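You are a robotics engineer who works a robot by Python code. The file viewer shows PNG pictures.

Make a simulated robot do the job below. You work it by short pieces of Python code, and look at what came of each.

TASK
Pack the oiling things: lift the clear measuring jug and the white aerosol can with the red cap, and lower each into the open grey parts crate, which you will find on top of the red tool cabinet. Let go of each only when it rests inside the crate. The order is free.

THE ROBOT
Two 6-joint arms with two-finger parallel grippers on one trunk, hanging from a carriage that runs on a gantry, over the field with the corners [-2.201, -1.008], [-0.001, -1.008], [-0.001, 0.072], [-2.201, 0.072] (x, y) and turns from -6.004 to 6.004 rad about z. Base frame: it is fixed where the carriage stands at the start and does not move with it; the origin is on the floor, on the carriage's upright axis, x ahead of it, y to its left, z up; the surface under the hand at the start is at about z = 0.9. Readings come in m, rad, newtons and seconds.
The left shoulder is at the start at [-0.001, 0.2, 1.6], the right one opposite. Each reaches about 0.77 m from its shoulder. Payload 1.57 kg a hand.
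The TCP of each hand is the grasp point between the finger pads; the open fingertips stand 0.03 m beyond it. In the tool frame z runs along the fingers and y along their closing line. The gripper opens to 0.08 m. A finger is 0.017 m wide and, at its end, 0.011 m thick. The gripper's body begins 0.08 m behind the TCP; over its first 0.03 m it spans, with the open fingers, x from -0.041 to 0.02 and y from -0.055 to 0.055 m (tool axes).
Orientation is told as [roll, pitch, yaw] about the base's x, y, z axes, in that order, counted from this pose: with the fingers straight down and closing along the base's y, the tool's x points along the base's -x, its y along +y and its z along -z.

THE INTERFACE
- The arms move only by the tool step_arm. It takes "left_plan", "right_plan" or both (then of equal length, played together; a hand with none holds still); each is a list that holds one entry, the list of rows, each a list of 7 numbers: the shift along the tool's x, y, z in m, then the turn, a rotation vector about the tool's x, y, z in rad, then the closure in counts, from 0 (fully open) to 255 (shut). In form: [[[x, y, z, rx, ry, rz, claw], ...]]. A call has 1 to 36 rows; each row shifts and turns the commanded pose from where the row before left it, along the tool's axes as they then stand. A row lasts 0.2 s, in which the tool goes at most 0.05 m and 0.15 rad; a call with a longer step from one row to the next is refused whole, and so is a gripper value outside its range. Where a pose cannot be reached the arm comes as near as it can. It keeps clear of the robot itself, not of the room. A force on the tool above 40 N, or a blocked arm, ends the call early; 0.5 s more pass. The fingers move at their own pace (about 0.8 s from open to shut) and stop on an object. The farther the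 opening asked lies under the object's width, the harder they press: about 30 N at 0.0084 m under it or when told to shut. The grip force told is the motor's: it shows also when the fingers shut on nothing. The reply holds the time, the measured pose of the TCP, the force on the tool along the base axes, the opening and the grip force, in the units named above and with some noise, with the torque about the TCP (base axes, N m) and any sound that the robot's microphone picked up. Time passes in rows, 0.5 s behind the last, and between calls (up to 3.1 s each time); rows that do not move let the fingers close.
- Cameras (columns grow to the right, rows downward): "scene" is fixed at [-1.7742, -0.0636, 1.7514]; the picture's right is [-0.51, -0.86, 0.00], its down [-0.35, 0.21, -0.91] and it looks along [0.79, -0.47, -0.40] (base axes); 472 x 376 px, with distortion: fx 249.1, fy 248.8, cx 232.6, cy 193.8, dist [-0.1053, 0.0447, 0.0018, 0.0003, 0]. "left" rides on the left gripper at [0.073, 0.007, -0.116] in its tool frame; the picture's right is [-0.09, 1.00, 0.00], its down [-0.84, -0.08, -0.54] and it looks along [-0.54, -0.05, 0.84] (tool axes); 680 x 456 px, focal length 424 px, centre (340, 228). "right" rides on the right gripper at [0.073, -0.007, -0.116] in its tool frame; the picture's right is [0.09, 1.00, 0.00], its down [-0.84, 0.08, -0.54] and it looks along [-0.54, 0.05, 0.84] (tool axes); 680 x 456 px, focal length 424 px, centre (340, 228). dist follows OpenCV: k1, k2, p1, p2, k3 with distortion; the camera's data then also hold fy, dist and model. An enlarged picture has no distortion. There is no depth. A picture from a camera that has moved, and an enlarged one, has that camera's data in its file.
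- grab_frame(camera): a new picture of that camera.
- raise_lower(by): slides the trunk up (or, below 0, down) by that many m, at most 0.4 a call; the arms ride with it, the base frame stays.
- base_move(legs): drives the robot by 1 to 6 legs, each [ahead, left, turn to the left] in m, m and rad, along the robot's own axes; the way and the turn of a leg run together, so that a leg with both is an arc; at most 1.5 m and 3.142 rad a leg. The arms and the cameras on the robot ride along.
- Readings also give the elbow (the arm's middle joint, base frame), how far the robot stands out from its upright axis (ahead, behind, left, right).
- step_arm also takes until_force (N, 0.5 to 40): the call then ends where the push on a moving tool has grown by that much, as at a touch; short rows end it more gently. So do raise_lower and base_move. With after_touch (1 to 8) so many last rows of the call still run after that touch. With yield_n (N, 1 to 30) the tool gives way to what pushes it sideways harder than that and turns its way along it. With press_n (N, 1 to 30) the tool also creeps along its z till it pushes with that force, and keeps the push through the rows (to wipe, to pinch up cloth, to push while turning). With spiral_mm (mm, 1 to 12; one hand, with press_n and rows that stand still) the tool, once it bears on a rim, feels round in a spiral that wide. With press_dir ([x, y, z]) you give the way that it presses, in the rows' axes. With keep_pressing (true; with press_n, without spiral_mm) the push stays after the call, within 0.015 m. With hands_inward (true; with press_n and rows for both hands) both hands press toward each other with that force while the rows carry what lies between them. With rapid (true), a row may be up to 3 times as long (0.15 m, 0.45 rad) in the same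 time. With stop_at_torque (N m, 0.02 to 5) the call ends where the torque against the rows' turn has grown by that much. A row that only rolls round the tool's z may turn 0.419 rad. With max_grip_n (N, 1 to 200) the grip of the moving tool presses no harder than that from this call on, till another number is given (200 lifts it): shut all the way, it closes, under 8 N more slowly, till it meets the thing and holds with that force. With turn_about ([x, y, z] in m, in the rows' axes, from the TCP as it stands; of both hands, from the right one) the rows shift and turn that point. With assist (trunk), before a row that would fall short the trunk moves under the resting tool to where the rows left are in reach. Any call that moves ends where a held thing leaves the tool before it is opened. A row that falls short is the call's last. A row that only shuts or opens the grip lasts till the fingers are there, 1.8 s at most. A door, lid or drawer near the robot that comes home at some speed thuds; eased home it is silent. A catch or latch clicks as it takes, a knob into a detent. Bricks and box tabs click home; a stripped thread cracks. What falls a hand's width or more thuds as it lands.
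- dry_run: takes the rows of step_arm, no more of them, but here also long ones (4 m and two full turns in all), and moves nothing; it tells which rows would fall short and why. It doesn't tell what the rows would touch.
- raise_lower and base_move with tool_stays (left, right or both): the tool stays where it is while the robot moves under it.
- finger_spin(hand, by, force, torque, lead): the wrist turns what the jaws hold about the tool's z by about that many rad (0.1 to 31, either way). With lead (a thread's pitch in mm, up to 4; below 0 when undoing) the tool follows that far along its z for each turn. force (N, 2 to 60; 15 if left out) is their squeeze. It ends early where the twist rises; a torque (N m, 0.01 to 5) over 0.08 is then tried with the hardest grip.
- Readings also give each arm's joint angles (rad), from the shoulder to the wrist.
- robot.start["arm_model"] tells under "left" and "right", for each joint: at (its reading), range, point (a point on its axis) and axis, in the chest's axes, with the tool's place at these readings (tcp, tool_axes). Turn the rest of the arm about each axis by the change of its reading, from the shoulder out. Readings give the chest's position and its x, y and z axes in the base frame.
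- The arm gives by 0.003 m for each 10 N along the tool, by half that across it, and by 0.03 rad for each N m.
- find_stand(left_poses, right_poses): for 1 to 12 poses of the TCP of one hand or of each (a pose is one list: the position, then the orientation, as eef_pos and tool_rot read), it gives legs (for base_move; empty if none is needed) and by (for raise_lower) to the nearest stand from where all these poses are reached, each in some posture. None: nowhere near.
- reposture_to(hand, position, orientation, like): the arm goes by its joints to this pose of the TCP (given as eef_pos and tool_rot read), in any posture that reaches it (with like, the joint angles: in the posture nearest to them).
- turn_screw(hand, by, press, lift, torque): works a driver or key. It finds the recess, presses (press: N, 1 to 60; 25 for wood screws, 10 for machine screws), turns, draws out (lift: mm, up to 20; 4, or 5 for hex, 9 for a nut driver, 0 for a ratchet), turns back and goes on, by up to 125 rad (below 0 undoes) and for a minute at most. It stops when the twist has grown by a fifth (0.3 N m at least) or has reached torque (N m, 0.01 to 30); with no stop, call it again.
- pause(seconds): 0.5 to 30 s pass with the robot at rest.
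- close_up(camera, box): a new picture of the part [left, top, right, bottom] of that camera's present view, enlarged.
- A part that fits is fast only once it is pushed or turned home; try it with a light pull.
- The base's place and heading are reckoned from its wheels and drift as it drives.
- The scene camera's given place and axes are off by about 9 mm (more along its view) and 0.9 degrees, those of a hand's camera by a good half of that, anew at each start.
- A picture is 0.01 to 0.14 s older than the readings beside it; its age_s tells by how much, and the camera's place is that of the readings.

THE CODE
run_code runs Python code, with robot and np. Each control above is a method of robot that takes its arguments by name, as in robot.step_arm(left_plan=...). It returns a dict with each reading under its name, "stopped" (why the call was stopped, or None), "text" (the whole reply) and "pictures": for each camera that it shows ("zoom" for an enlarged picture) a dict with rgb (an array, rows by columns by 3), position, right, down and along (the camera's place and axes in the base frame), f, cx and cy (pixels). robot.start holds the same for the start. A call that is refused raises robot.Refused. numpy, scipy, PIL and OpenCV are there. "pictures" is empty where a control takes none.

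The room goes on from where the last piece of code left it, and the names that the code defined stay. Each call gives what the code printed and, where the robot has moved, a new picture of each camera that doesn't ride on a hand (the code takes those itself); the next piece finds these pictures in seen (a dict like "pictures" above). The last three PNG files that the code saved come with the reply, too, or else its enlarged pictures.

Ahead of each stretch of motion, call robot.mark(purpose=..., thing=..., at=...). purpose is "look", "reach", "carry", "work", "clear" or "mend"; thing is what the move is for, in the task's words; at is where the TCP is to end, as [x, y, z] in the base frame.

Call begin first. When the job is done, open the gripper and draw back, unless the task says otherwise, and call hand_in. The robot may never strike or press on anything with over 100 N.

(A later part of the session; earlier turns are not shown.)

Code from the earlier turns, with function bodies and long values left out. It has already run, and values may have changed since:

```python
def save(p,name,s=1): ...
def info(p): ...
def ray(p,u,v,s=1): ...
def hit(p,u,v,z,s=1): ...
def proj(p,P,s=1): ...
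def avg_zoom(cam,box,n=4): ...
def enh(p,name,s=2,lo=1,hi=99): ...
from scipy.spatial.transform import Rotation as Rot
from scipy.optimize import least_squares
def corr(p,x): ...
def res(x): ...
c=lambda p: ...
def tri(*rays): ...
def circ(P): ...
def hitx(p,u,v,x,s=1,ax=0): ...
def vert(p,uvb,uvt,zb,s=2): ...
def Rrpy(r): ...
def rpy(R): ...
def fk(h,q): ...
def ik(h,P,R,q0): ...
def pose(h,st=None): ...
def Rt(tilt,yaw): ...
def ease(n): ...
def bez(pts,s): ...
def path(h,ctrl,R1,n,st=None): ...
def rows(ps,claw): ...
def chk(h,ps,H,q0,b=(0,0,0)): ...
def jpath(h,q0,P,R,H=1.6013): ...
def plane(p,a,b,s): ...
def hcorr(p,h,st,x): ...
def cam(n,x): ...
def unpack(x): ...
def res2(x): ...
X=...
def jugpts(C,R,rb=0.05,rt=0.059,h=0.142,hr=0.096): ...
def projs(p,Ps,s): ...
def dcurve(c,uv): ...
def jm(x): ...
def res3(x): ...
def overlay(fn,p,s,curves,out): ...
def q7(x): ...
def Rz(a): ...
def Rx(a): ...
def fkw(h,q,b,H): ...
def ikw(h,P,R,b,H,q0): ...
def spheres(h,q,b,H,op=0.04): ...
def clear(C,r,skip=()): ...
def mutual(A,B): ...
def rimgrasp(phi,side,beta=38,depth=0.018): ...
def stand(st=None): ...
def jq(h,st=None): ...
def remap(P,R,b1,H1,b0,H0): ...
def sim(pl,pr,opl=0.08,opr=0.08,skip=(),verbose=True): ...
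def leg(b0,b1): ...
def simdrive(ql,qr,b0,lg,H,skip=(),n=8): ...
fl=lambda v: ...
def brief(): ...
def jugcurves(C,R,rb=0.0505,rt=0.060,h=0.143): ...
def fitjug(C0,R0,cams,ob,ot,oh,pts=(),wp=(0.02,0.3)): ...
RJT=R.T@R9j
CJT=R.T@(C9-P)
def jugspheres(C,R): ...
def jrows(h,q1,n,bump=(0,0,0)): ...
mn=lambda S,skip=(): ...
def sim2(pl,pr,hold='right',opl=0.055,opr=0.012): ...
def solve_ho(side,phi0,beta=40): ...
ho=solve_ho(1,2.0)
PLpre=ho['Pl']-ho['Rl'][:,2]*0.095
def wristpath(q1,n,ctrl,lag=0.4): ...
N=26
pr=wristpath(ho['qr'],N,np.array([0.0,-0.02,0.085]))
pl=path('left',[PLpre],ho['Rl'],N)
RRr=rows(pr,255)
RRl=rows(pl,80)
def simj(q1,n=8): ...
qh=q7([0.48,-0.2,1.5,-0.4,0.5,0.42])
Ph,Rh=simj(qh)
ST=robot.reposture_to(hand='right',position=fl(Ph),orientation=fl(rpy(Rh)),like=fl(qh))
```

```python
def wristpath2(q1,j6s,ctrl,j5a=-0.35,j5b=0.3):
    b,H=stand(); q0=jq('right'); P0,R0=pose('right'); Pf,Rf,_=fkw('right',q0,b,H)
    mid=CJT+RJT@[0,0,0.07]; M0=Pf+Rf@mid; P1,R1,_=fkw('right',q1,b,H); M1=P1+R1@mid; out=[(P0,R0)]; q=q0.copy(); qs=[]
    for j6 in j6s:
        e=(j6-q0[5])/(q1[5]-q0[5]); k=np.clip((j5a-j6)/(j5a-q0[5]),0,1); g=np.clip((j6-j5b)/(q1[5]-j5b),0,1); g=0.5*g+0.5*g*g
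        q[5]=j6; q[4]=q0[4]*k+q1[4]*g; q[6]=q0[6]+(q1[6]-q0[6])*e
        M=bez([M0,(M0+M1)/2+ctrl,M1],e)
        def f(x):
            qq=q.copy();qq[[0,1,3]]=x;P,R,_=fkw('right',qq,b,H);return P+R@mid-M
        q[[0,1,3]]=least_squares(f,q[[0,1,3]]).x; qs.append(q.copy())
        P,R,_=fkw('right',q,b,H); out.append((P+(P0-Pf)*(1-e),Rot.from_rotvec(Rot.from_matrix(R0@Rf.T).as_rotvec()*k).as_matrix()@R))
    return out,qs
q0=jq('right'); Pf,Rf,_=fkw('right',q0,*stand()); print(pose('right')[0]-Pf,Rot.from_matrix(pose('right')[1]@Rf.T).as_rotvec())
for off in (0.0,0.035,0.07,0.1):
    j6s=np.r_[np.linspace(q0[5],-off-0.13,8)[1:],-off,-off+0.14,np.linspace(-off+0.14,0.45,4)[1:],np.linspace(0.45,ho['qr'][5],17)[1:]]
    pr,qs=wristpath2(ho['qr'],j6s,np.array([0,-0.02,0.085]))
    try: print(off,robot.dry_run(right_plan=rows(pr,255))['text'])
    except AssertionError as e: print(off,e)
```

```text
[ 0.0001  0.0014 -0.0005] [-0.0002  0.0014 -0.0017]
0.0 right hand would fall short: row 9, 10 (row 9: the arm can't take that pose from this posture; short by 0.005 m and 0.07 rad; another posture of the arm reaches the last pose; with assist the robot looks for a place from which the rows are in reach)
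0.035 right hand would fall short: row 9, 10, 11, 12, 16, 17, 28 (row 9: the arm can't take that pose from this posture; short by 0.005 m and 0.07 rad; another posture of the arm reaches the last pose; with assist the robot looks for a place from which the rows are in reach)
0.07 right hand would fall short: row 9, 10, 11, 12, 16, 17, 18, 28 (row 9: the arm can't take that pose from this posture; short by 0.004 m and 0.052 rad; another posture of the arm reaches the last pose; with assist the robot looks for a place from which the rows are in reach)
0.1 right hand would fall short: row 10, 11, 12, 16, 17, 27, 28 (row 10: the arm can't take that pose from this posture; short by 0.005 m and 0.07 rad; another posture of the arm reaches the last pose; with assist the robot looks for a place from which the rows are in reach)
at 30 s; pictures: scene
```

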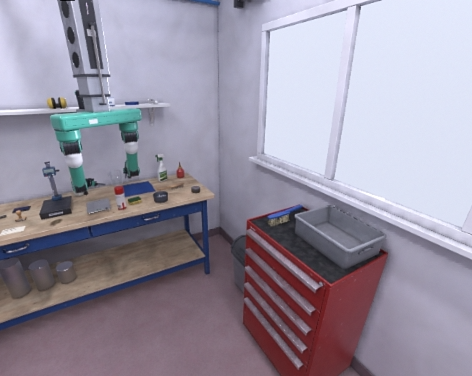

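```python
j6s=np.r_[q0[5]+(-0.2-q0[5])*ease(8),0.3]
pr,qs=wristpath2(ho['qr'],j6s,np.array([0,-0.02,0.10]),j5a=-0.2)
plA=path('left',[PLpre],ho['Rl'],8)
sim2(plA,pr[:-1])
RRr=rows(pr[:-1],255); d=robot.dry_run(right_plan=RRr); print(d['text'])
assert 'every row' in d['text']
robot.mark(purpose='mend',thing='clear measuring jug',at=fl(pr[-1][0]))
ST=robot.step_arm(right_plan=RRr); brief()
if ST['stopped'] is None and ST['right_grip_width']>0.007:
    qh=qs[-1].copy(); qh[4]=-0.1; Ph,Rh=simj(qh,4)
    try:
        ST=robot.reposture_to(hand='right',position=fl(Ph),orientation=fl(rpy(Rh)),like=fl(qh)); brief()
    except robot.Refused as e: print('refused',e)
R10=robot.grab_frame(camera='right')['pictures']['right']; save(R10,'r10.png',1.5)
L10=robot.grab_frame(camera='left')['pictures']['left']; save(L10,'l10.png',1.5)
```

```text
qr [ 0.45  0.22  1.47  0.11 -0.9   0.07] 0.0 ql [-0.34  0.24  1.27  1.06 -0.85 -1.26] 0.0 L ('scale', 0.055) R ('bench', 0.072) J ('wall', 0.028) LR 0.171 xJ 0.106
qr [ 0.44  0.19  1.51  0.1  -0.86  0.08] 0.0 ql [-0.34  0.24  1.29  1.06 -0.85 -1.21] 0.0 L ('scale', 0.057) R ('bench', 0.078) J ('wall', 0.031) LR 0.17 xJ 0.105
qr [ 0.44  0.13  1.57  0.09 -0.78  0.1 ] 0.0 ql [-0.33  0.22  1.32  1.07 -0.85 -1.12] 0.0 L ('scale', 0.062) R ('can', 0.074) J ('wall', 0.035) LR 0.169 xJ 0.103
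qr [ 0.43  0.07  1.61  0.07 -0.67  0.12] 0.0 ql [-0.32  0.21  1.35  1.07 -0.86 -1.  ] 0.0 L ('scale', 0.068) R ('can', 0.068) J ('wall', 0.041) LR 0.17 xJ 0.101
qr [ 0.42  0.02  1.64  0.05 -0.55  0.15] 0.0 ql [-0.31  0.19  1.4   1.07 -0.86 -0.86] 0.0 L ('scale', 0.077) R ('can', 0.064) J ('wall', 0.047) LR 0.169 xJ 0.101
qr [ 0.41 -0.03  1.65  0.03 -0.43  0.18] 0.0 ql [-0.3   0.18  1.44  1.06 -0.86 -0.72] 0.0 L ('scale', 0.087) R ('can', 0.063) J ('wall', 0.052) LR 0.166 xJ 0.102
qr [ 0.4  -0.06  1.65  0.01 -0.32  0.21] 0.0 ql [-0.3   0.16  1.48  1.05 -0.86 -0.59] 0.0 L ('scale', 0.097) R ('can', 0.064) J ('wall', 0.056) LR 0.166 xJ 0.104
qr [ 0.4  -0.08  1.64 -0.01 -0.24  0.23] 0.0 ql [-0.29  0.15  1.51  1.04 -0.86 -0.49] 0.0 L ('scale', 0.105) R ('can', 0.065) J ('wall', 0.06) LR 0.167 xJ 0.107
qr [ 0.39 -0.09  1.63 -0.02 -0.2   0.25] 0.0 ql [-0.29  0.15  1.53  1.03 -0.86 -0.43] 0.0 L ('scale', 0.11) R ('can', 0.065) J ('wall', 0.062) LR 0.167 xJ 0.109
every row is in reach
stopped: None | stand [-0.0108 -0.1211  0.4305] 1.4504
left [0.3989, -0.0438, 1.0266] [0.003, -1.156, -0.71] w 0.055 gf 0.0 F [-0.9, 0.3, 0.0] M [0.01, 0.0, -0.02] q [-0.342, 0.241, 0.0, 1.272, 1.061, -0.848, -1.262]
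right [0.5329, -0.2887, 1.0554] [0.787, -1.254, -0.773] w 0.0094 gf 30.2 F [-0.3, 0.1, -1.4] M [-0.12, -0.02, -0.01] q [0.414, -0.091, 0.0, 1.63, 0.12, -0.192, 0.106]
[ 0.532 -0.29   1.055] R ('can', 0.065) J {'wall': 0.064, 'bench': 0.067} LR 0.158 xJ 0.083
[ 0.53  -0.289  1.056] R ('bench', 0.064) J {'wall': 0.065, 'bench': 0.066} LR 0.157 xJ 0.083
[ 0.527 -0.286  1.057] R ('bench', 0.056) J {'wall': 0.07, 'bench': 0.067} LR 0.153 xJ 0.079
[ 0.521 -0.28   1.058] R ('bench', 0.049) J {'wall': 0.078, 'bench': 0.069} LR 0.147 xJ 0.071
[ 0.514 -0.271  1.06 ] R ('bench', 0.043) J {'wall': 0.091, 'bench': 0.071} LR 0.139 xJ 0.06
stopped: None | stand [-0.0108 -0.121   0.4305] 1.4504
left [0.3989, -0.0438, 1.0266] [0.003, -1.156, -0.71] w 0.055 gf 0.1 F [-0.3, 0.4, 0.4] M [0.04, -0.01, 0.0] q [-0.342, 0.241, 0.0, 1.272, 1.061, -0.848, -1.262]
right [0.5152, -0.2709, 1.0595] [1.695, -1.319, -1.604] w 0.0095 gf 30.0 F [-0.1, 0.3, -1.9] M [-0.13, -0.01, 0.02] q [0.377, -0.113, 0.0, 1.421, -0.112, 0.297, 0.358]
at 34 s; pictures: scene, r10.png, l10.png
```

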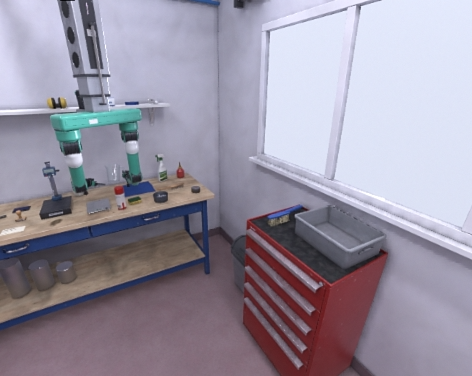

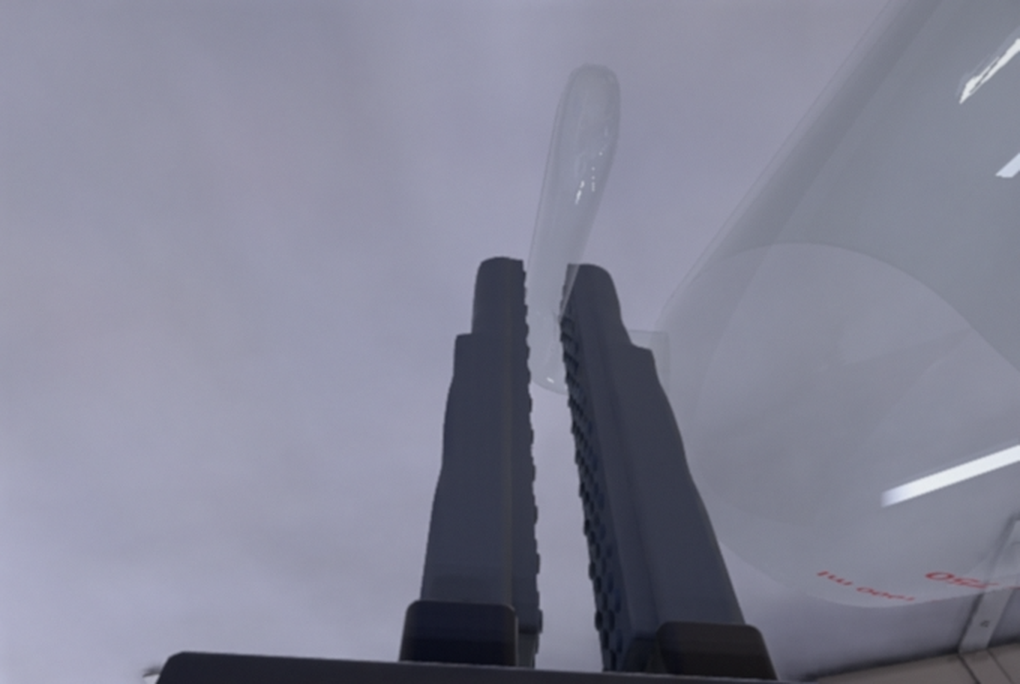

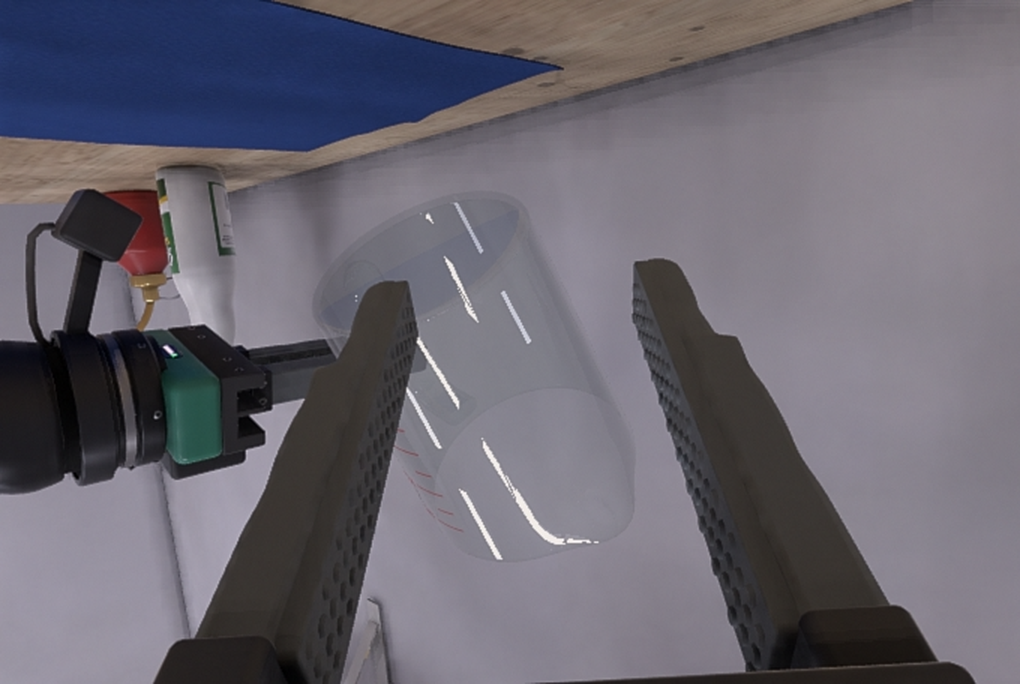

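```python
N=13; Ph=pose('right')[0]
pr=path('right',[(Ph+ho['Pr'])/2+[0.012,-0.035,0.018],ho['Pr']],ho['Rr'],N); pl=path('left',[PLpre],ho['Rl'],9); pl=pl+[pl[-1]]*4
sim2(pl,pr)
RRr=rows(pr,255);RRl=rows(pl,80)
d=robot.dry_run(left_plan=RRl,right_plan=RRr);print(d['text'])
```

```text
qr [ 0.38 -0.11  1.42 -0.11  0.29  0.36] 0.0 ql [-0.34  0.24  1.27  1.06 -0.85 -1.26] 0.0 L ('scale', 0.055) R ('bench', 0.043) J ('bench', 0.071) LR 0.139 xJ 0.059
qr [ 0.4  -0.1   1.41 -0.28  0.32  0.49] 0.0 ql [-0.34  0.24  1.28  1.06 -0.85 -1.22] 0.0 L ('scale', 0.057) R ('bench', 0.044) J ('bench', 0.072) LR 0.141 xJ 0.06
qr [ 0.44 -0.09  1.39 -0.48  0.38  0.65] 0.0 ql [-0.33  0.23  1.31  1.07 -0.85 -1.15] 0.0 L ('scale', 0.06) R ('bench', 0.045) J ('bench', 0.074) LR 0.144 xJ 0.062
qr [ 0.49 -0.07  1.37 -0.66  0.47  0.77] 0.0 ql [-0.32  0.22  1.34  1.07 -0.86 -1.05] 0.0 L ('scale', 0.066) R ('bench', 0.047) J ('bench', 0.076) LR 0.148 xJ 0.066
qr [ 0.54 -0.04  1.34 -0.8   0.58  0.85] 0.0 ql [-0.32  0.2   1.38  1.07 -0.86 -0.93] 0.0 L ('scale', 0.073) R ('bench', 0.05) J ('bench', 0.077) LR 0.152 xJ 0.067
qr [ 0.58 -0.01  1.3  -0.91  0.71  0.87] 0.0 ql [-0.31  0.19  1.42  1.06 -0.86 -0.8 ] 0.0 L ('scale', 0.081) R ('bench', 0.053) J ('bench', 0.076) LR 0.157 xJ 0.067
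qr [ 0.62  0.04  1.24 -0.99  0.84  0.86] 0.0 ql [-0.3   0.17  1.46  1.06 -0.86 -0.67] 0.0 L ('scale', 0.09) R ('bench', 0.057) J ('bench', 0.074) LR 0.161 xJ 0.061
qr [ 0.65  0.09  1.18 -1.06  0.96  0.83] 0.0 ql [-0.3   0.16  1.49  1.05 -0.86 -0.56] 0.0 L ('scale', 0.099) R ('bench', 0.06) J ('bench', 0.07) LR 0.165 xJ 0.043
qr [ 0.66  0.14  1.12 -1.11  1.08  0.79] 0.0 ql [-0.29  0.15  1.52  1.04 -0.86 -0.48] 0.0 L ('scale', 0.106) R ('bench', 0.065) J ('bench', 0.065) LR 0.168 xJ 0.024
qr [ 0.67  0.2   1.05 -1.17  1.17  0.74] 0.0 ql [-0.29  0.15  1.53  1.03 -0.86 -0.43] 0.0 L ('scale', 0.11) R ('bench', 0.069) J ('bench', 0.06) LR 0.169 xJ 0.014
qr [ 0.68  0.25  0.99 -1.21  1.25  0.69] 0.0 ql [-0.29  0.15  1.53  1.03 -0.86 -0.43] 0.0 L ('scale', 0.11) R ('bench', 0.074) J ('bench', 0.055) LR 0.161 xJ 0.014
qr [ 0.68  0.29  0.94 -1.25  1.31  0.65] 0.0 ql [-0.29  0.15  1.53  1.03 -0.86 -0.43] 0.0 L ('scale', 0.11) R ('bench', 0.079) J ('bench', 0.051) LR 0.154 xJ 0.02
qr [ 0.67  0.33  0.9  -1.28  1.35  0.62] 0.0 ql [-0.29  0.15  1.53  1.03 -0.86 -0.43] 0.0 L ('scale', 0.11) R ('bench', 0.082) J ('bench', 0.049) LR 0.149 xJ 0.022
qr [ 0.67  0.35  0.88 -1.3   1.38  0.6 ] 0.0 ql [-0.29  0.15  1.53  1.03 -0.86 -0.43] 0.0 L ('scale', 0.11) R ('bench', 0.085) J ('bench', 0.047) LR 0.146 xJ 0.021
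every row is in reach
at 34 s; pictures: scene
```

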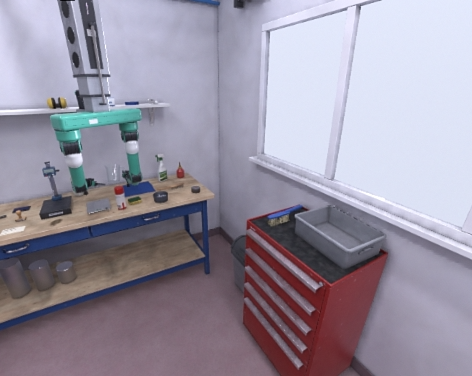

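```python
robot.mark(purpose='mend',thing='clear measuring jug',at=fl(ho['Pr']))
ST=robot.step_arm(left_plan=RRl,right_plan=RRr); brief(); ST11=ST
R11=robot.grab_frame(camera='right')['pictures']['right']
L11=avg_zoom('left',[90,0,590,336],3); enh(L11,'l11.png',1.5,5,99.5); save(R11,'r11.png',1.5)
Z13=avg_zoom('scene',[86,155,130,195],3); enh(Z13,'z13.png',2,5,99.5)
eL11=hcorr(L11,'left',ST11,X[0:6]);eR11=hcorr(R11,'right',ST11,X[6:12]);e13=corr(Z13,X[12:18])
P,R=pose('right'); cv=jugcurves(P+R@CJT,R@RJT)
overlay('l11.png',eL11,1.5,cv,'oc.png');overlay('r11.png',eR11,1.5,cv,'oe.png');overlay('z13.png',e13,2,cv,'od.png')
```

```text
stopped: None | stand [-0.0107 -0.1211  0.4305] 1.4504
left [0.3918, -0.0204, 1.0775] [-1.082, -0.825, 0.581] w 0.055 gf 0.1 F [-0.2, 0.2, -0.6] M [0.01, 0.02, 0.02] q [-0.291, 0.145, 0.0, 1.538, 1.03, -0.864, -0.431]
right [0.5167, -0.1925, 1.1073] [-1.899, -0.959, 2.898] w 0.0095 gf 30.2 F [0.1, 0.2, -1.4] M [-0.09, -0.06, 0.0] q [0.675, 0.347, 0.0, 0.878, -1.3, 1.386, 0.586]
at 37 s; pictures: scene, oc.png, oe.png, od.png
```

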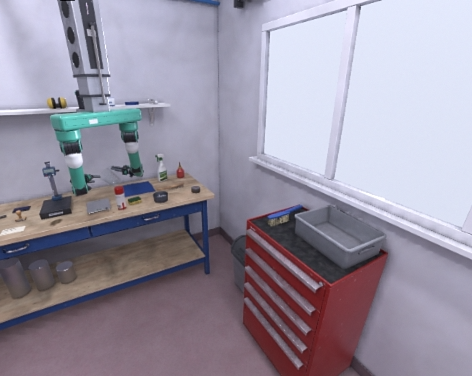

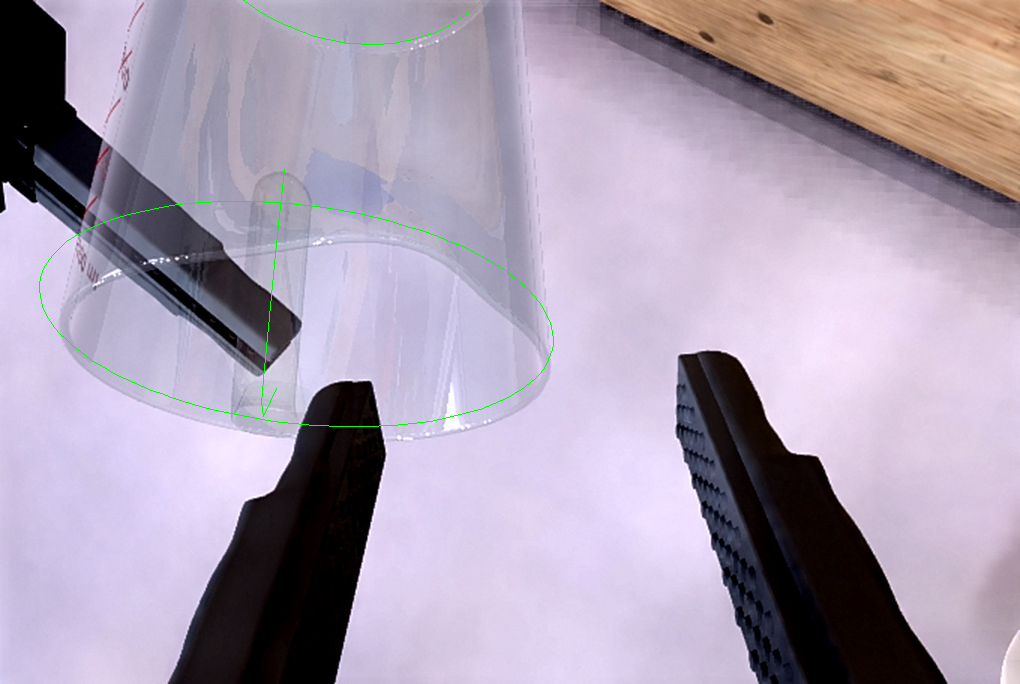

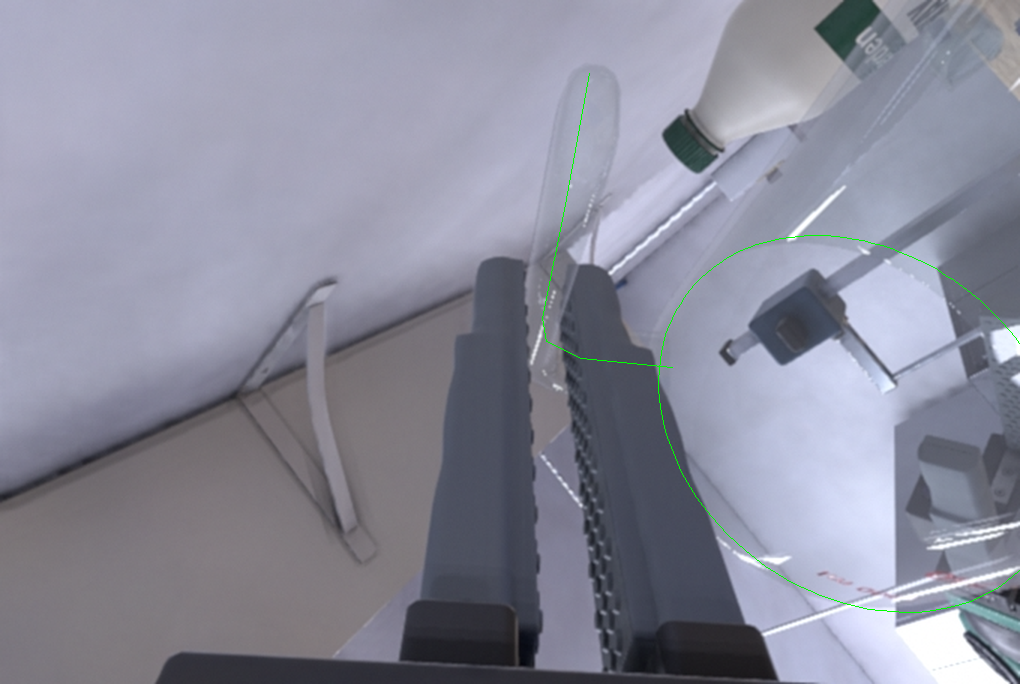

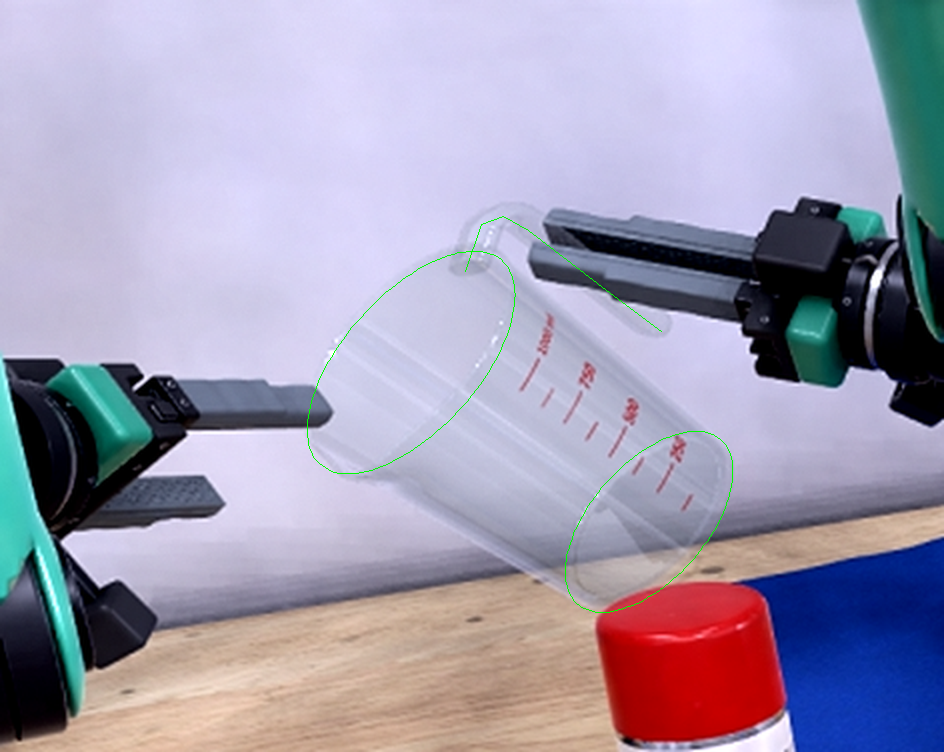

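```python
def jugcurves(C,R,rb=0.0505,rt=0.0595,h=0.147):
    th=np.linspace(0,2*np.pi,121)
    base=C+(R@np.c_[rb*np.cos(th),rb*np.sin(th),0*th+0.003].T).T
    top=C+(R@np.c_[rt*np.cos(th),rt*np.sin(th),0*th+h].T).T
    hd=C+(R@np.array([[0.095,0,0.028],[0.096,0,0.06],[0.098,0,0.11],[0.096,0,0.124],[0.085,0,0.133],[rt-0.002,0,0.133]]).T).T
    return base,top,hd
cams={'L':(eL11,1.5,0.0015),'S':(e13,2,0.003),'R':(eR11,1.5,0.004)}
C11,R11j=fitjug(P+R@CJT,R@RJT,cams,{'L':[(310,43),(370,52),(440,40),(480,12)],'S':[(700,434),(732,470),(700,550),(610,610),(570,570),(600,495)]},
 {'L':[(60,325),(95,283),(160,258),(70,355),(140,400),(230,428),(400,441),(490,423),(540,392),(551,365),(540,335)],'S':[(330,350),(400,280),(470,253),(510,275),(500,325),(465,385),(312,410)],'R':[(720,540),(800,597),(740,285),(800,243),(920,280)]},
 {'L':[(278,230),(265,385)],'R':[(580,170),(552,270)],'S':[(610,282),(540,225)]},[('L',[0.095,0,0.028],(282,190)),('S',[0.095,0,0.028],(658,322))])
cv=jugcurves(C11,R11j); overlay('l11.png',eL11,1.5,cv,'oc.png');overlay('z13.png',e13,2,cv,'od.png')
def rimgrasp2(phi,beta=40,depth=0.02):
    p,R=rimgrasp(phi,1,beta,depth); er=np.array([np.cos(phi),np.sin(phi),0]); return er*0.0545+[0,0,0.147-depth],R
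for ph in(105,110,117):
    p,Rg=rimgrasp2(np.radians(ph)); PLg=C11+R11j@p; RLg=R11j@Rg
    print(ph,PLg,ikw('left',PLg,RLg,*stand(),jq('left')),pose('left')[1].T@(PLg-pose('left')[0]),Rot.from_matrix(pose('left')[1].T@RLg).as_rotvec())
```

```text
[ 0.4  0.4  0.2  0.3  1.7  0.1  0.8  1.   0.2  0.8  0.5  1.4  1.1  0.1
  0.6  0.5  0.   0.1  0.1  0.4  0.7  0.9  1.9  2.1  1.   0.8  0.9  1.6
  0.2  0.7  2.1  0.6  0.4  0.2  0.3  2.   1.2  0.2  0.7  0.4 -3.5  0.9
  0.2  0.2 -0.1  0.1 -0.   0.  -0.1] [ 0.0044 -0.0017  0.0026 -0.0078  0.0031 -0.0161]
105 [ 0.4824 -0.0725  1.0543] (array([-0.3874,  0.7078,  0.    ,  0.4063,  1.6867, -0.7812, -1.4159]), np.float64(6.70107433849971e-10)) [-0.0149  0.0007  0.106 ] [0.1602 0.0144 0.1626]
110 [ 0.4782 -0.0715  1.0522] (array([-0.4067,  0.581 ,  0.    ,  0.6793,  1.518 , -0.7032, -1.1212]), np.float64(8.262260448592261e-11)) [-0.0114  0.0015  0.1029] [0.1042 0.0095 0.0959]
117 [ 0.4722 -0.0706  1.0495] (array([-0.4377,  0.4848,  0.    ,  0.8843,  1.3188, -0.6208, -0.7954]), np.float64(7.559820973161244e-13)) [-0.0063  0.0021  0.0986] [0.0257 0.0027 0.0025]
at 37 s; pictures: oc.png, od.png
```

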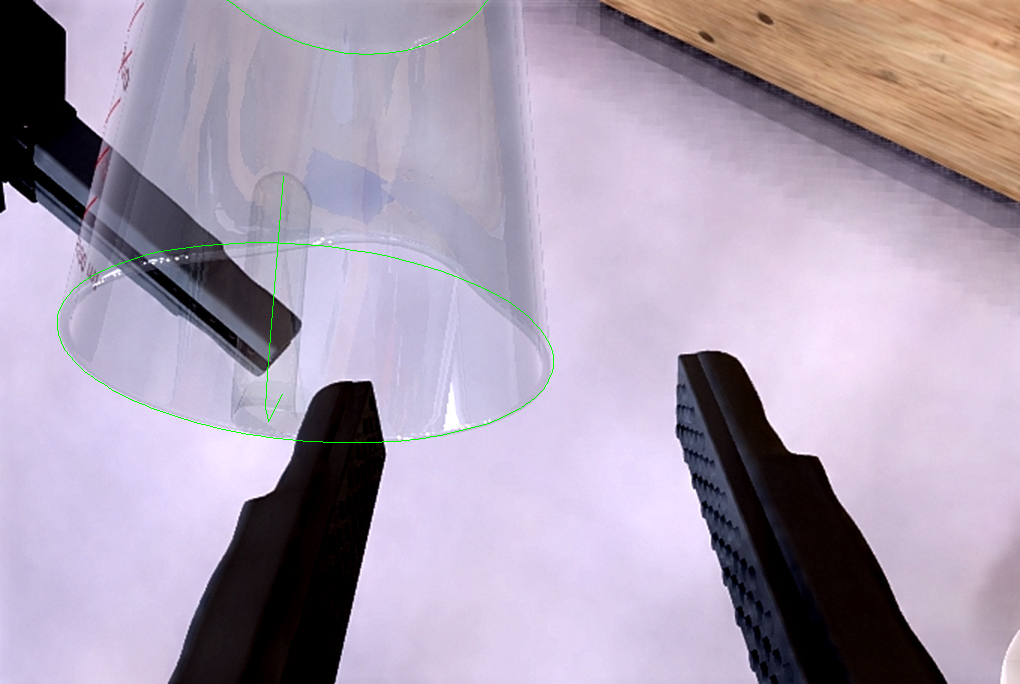

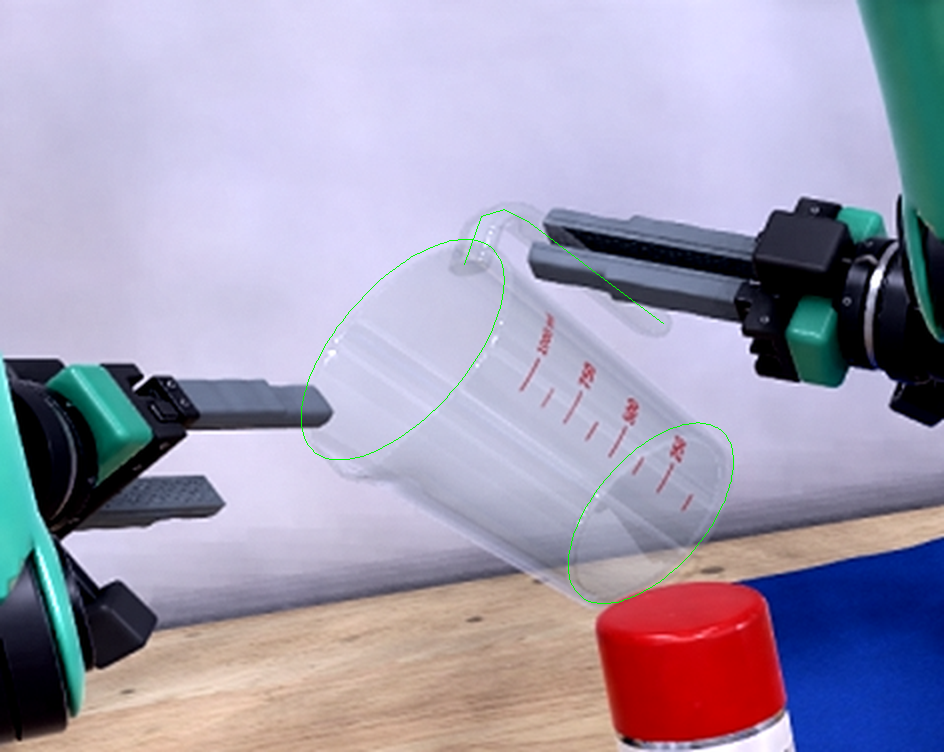

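```python
p,Rg=rimgrasp2(np.radians(113)); PLg=C11+R11j@p; RLg=R11j@Rg
pl=path('left',[PLg-RLg[:,2]*0.05,PLg],RLg,7); RRl=rows(pl,[80,80,80,90,110,130,150])
d=robot.dry_run(left_plan=RRl); print(d['text']); assert 'every row' in d['text']
robot.mark(purpose='mend',thing='clear measuring jug',at=fl(PLg))
ST=robot.step_arm(left_plan=RRl); brief(); ST12=ST
L12=avg_zoom('left',[60,80,560,416],3); enh(L12,'l12.png',1.5,5,99.5)
Z14=avg_zoom('scene',[90,160,126,192],3); enh(Z14,'z14.png',2,5,99.5)
R12=avg_zoom('right',[400,120,680,420],3); enh(R12,'r12.png',1.5,5,99.5)
```

```text
every row is in reach
stopped: None | stand [-0.0107 -0.1211  0.4305] 1.4504
left [0.4751, -0.0695, 1.0514] [-1.122, -0.865, 0.541] w 0.0329 gf 0.0 F [-0.3, 0.1, -0.2] M [-0.01, 0.03, 0.01] q [-0.417, 0.529, 0.0, 0.789, 1.429, -0.665, -0.967]
right [0.5166, -0.1925, 1.1071] [-1.901, -0.959, 2.897] w 0.0095 gf 30.4 F [0.0, 0.0, -1.5] M [-0.1, -0.11, 0.02] q [0.675, 0.346, 0.0, 0.878, -1.3, 1.384, 0.588]
at 39 s; pictures: scene, l12.png, z14.png, r12.png
```

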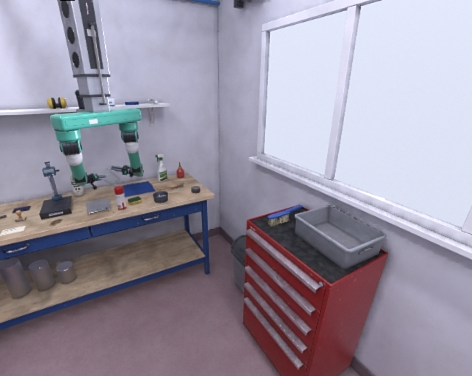

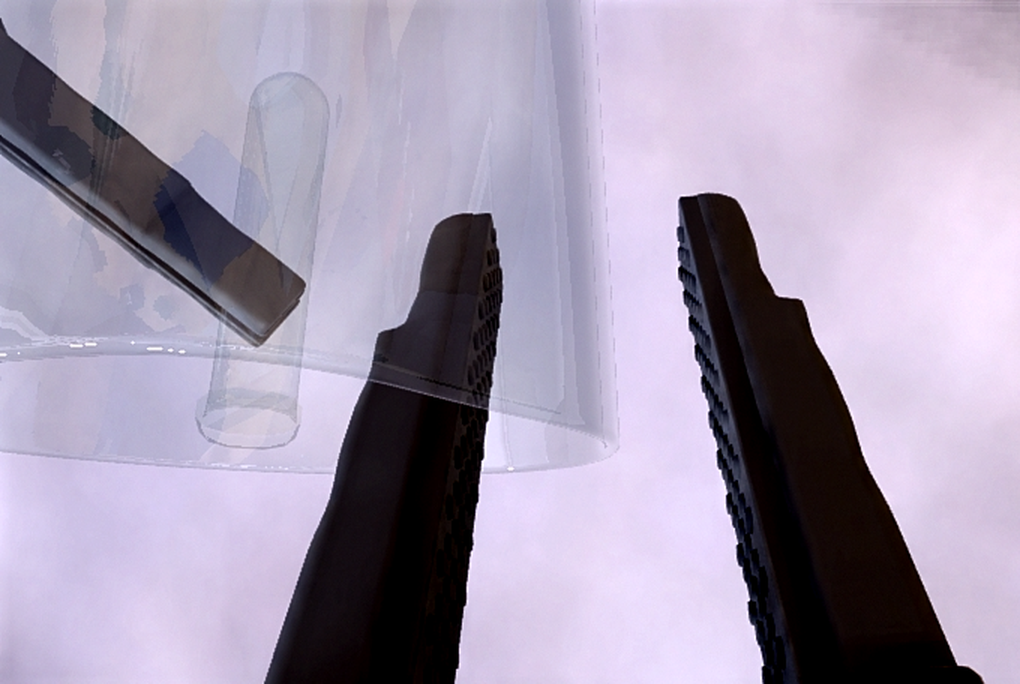

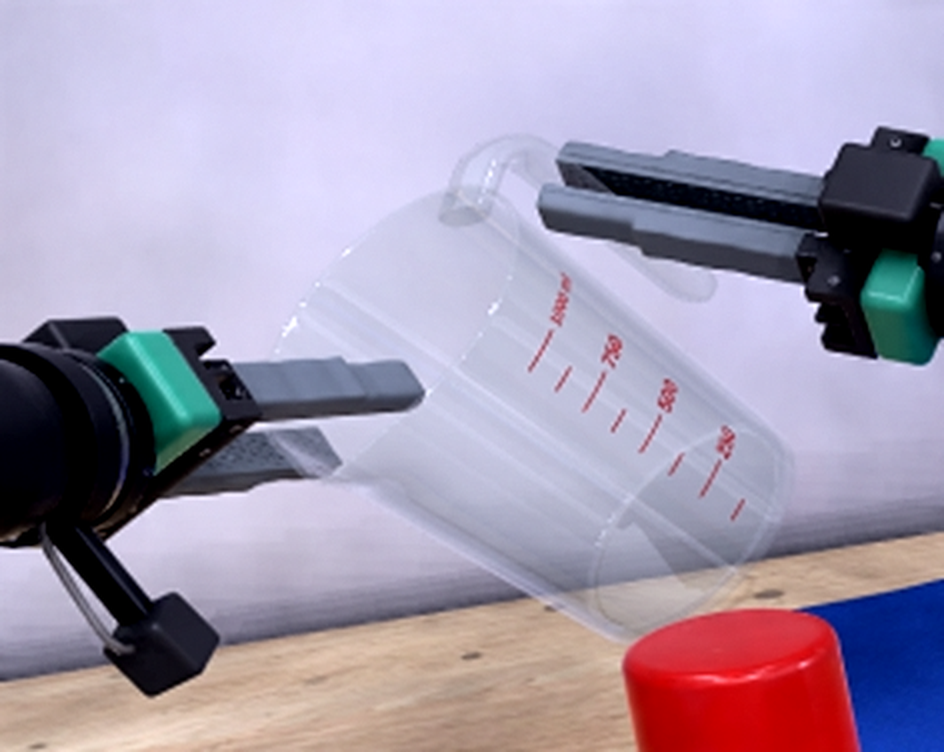

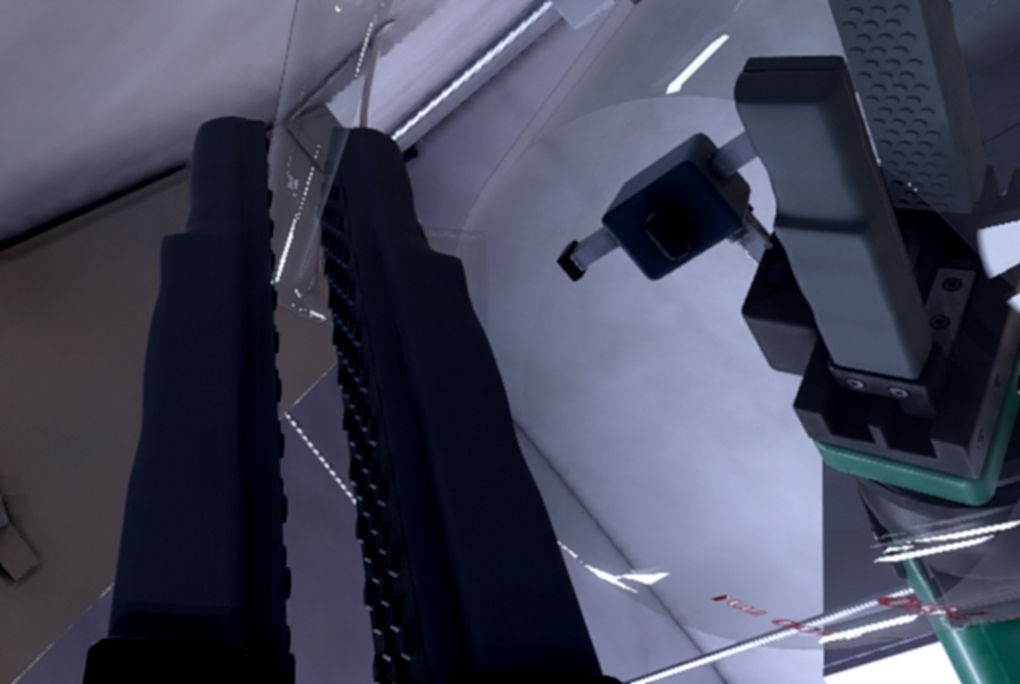

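```python
robot.mark(purpose='mend',thing='clear measuring jug',at=fl(PLg))
ST=robot.step_arm(left_plan=[[[0,0,0,0,0,0,255]]]); brief(); ST13=ST
L13=avg_zoom('left',[60,80,560,416],2); enh(L13,'l13.png',1.5,5,99.5)
```

```text
stopped: None | stand [-0.0108 -0.1211  0.4305] 1.4504
left [0.4742, -0.0704, 1.0512] [-1.12, -0.87, 0.535] w 0.0098 gf 30.3 F [-1.5, -1.5, 0.6] M [0.09, -0.14, -0.24] q [-0.417, 0.529, 0.0, 0.789, 1.433, -0.67, -0.976]
right [0.5172, -0.192, 1.1069] [-1.893, -0.959, 2.893] w 0.0095 gf 29.7 F [1.5, 1.2, -1.5] M [-0.15, -0.01, -0.05] q [0.674, 0.346, 0.0, 0.883, -1.302, 1.379, 0.59]
at 39 s; pictures: scene, l13.png
```

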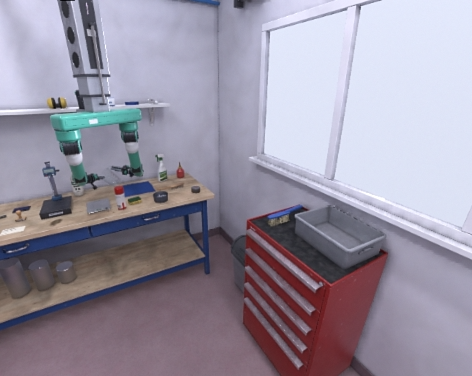

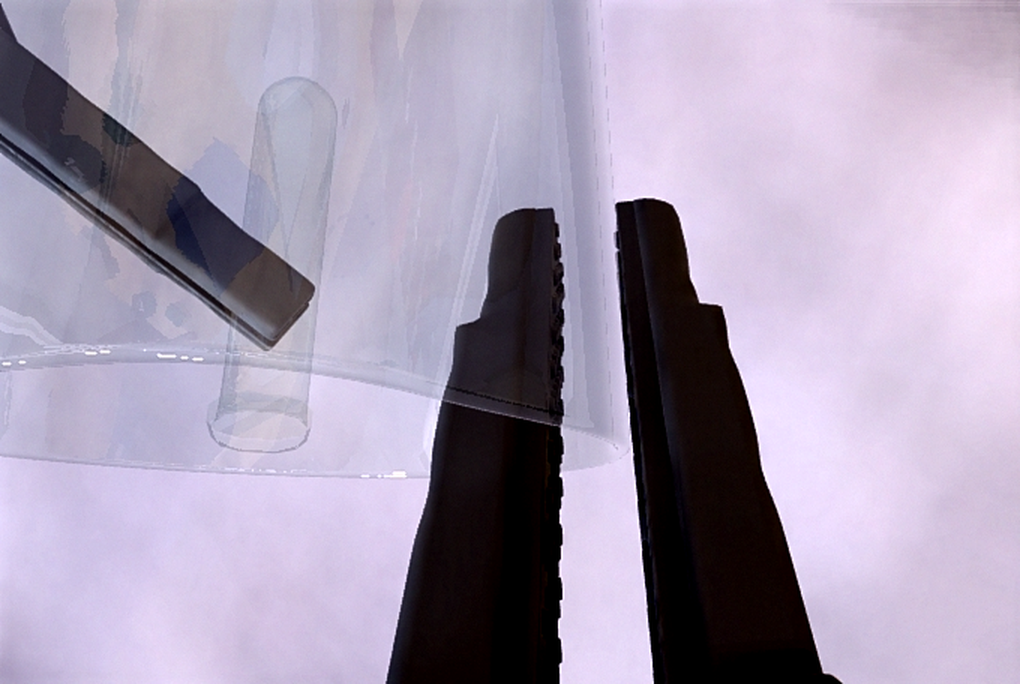

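```python
P,R=pose('right'); T=P-R[:,2]*0.075+[0,0,0.01]
pr=path('right',[P-R[:,2]*0.04,T],R,5); rr=[[[0,0,0,0,0,0,165]]+rows(pr,[165,165,165,120,60])[0]]
print(ikw('right',T,R,*stand(),jq('right')))
d=robot.dry_run(right_plan=rr); print(d['text']); assert 'every row' in d['text']
robot.mark(purpose='clear',thing='clear measuring jug',at=fl(T))
ST=robot.step_arm(right_plan=rr); brief(); ST14=ST
L14=avg_zoom('left',[0,0,500,336],3); enh(L14,'l14.png',1.5,5,99.5)
Z15=avg_zoom('scene',[90,160,126,192],3); enh(Z15,'z15.png',2,5,99.5)
R14=avg_zoom('right',[280,0,680,340],3); enh(R14,'r14.png',1.5,5,99.5)
eL14=hcorr(L14,'left',ST14,X[0:6]);eR14=hcorr(R14,'right',ST14,X[6:12]);e15=corr(Z15,X[12:18])
cv=jugcurves(C11,R11j); overlay('l14.png',eL14,1.5,cv,'oc.png');overlay('r14.png',eR14,1.5,cv,'oe.png');overlay('z15.png',e15,2,cv,'od.png')
```

```text
(array([ 0.8848,  0.3017,  0.    ,  0.934 , -1.3781,  1.574 ,  0.6434]), np.float64(2.070626074200813e-09))
every row is in reach
stopped: None | stand [-0.0108 -0.1211  0.4305] 1.4504
left [0.4753, -0.069, 1.0509] [-1.113, -0.873, 0.531] w 0.0097 gf 30.1 F [0.2, -0.3, 0.1] M [0.13, 0.0, 0.0] q [-0.415, 0.531, 0.0, 0.787, 1.426, -0.668, -0.974]
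right [0.4782, -0.2569, 1.1043] [-1.891, -0.961, 2.888] w 0.0612 gf 0.0 F [-0.4, -0.2, -0.4] M [0.03, 0.0, 0.01] q [0.89, 0.291, 0.0, 0.949, -1.381, 1.573, 0.649]
at 41 s; pictures: scene, oc.png, oe.png, od.png
```

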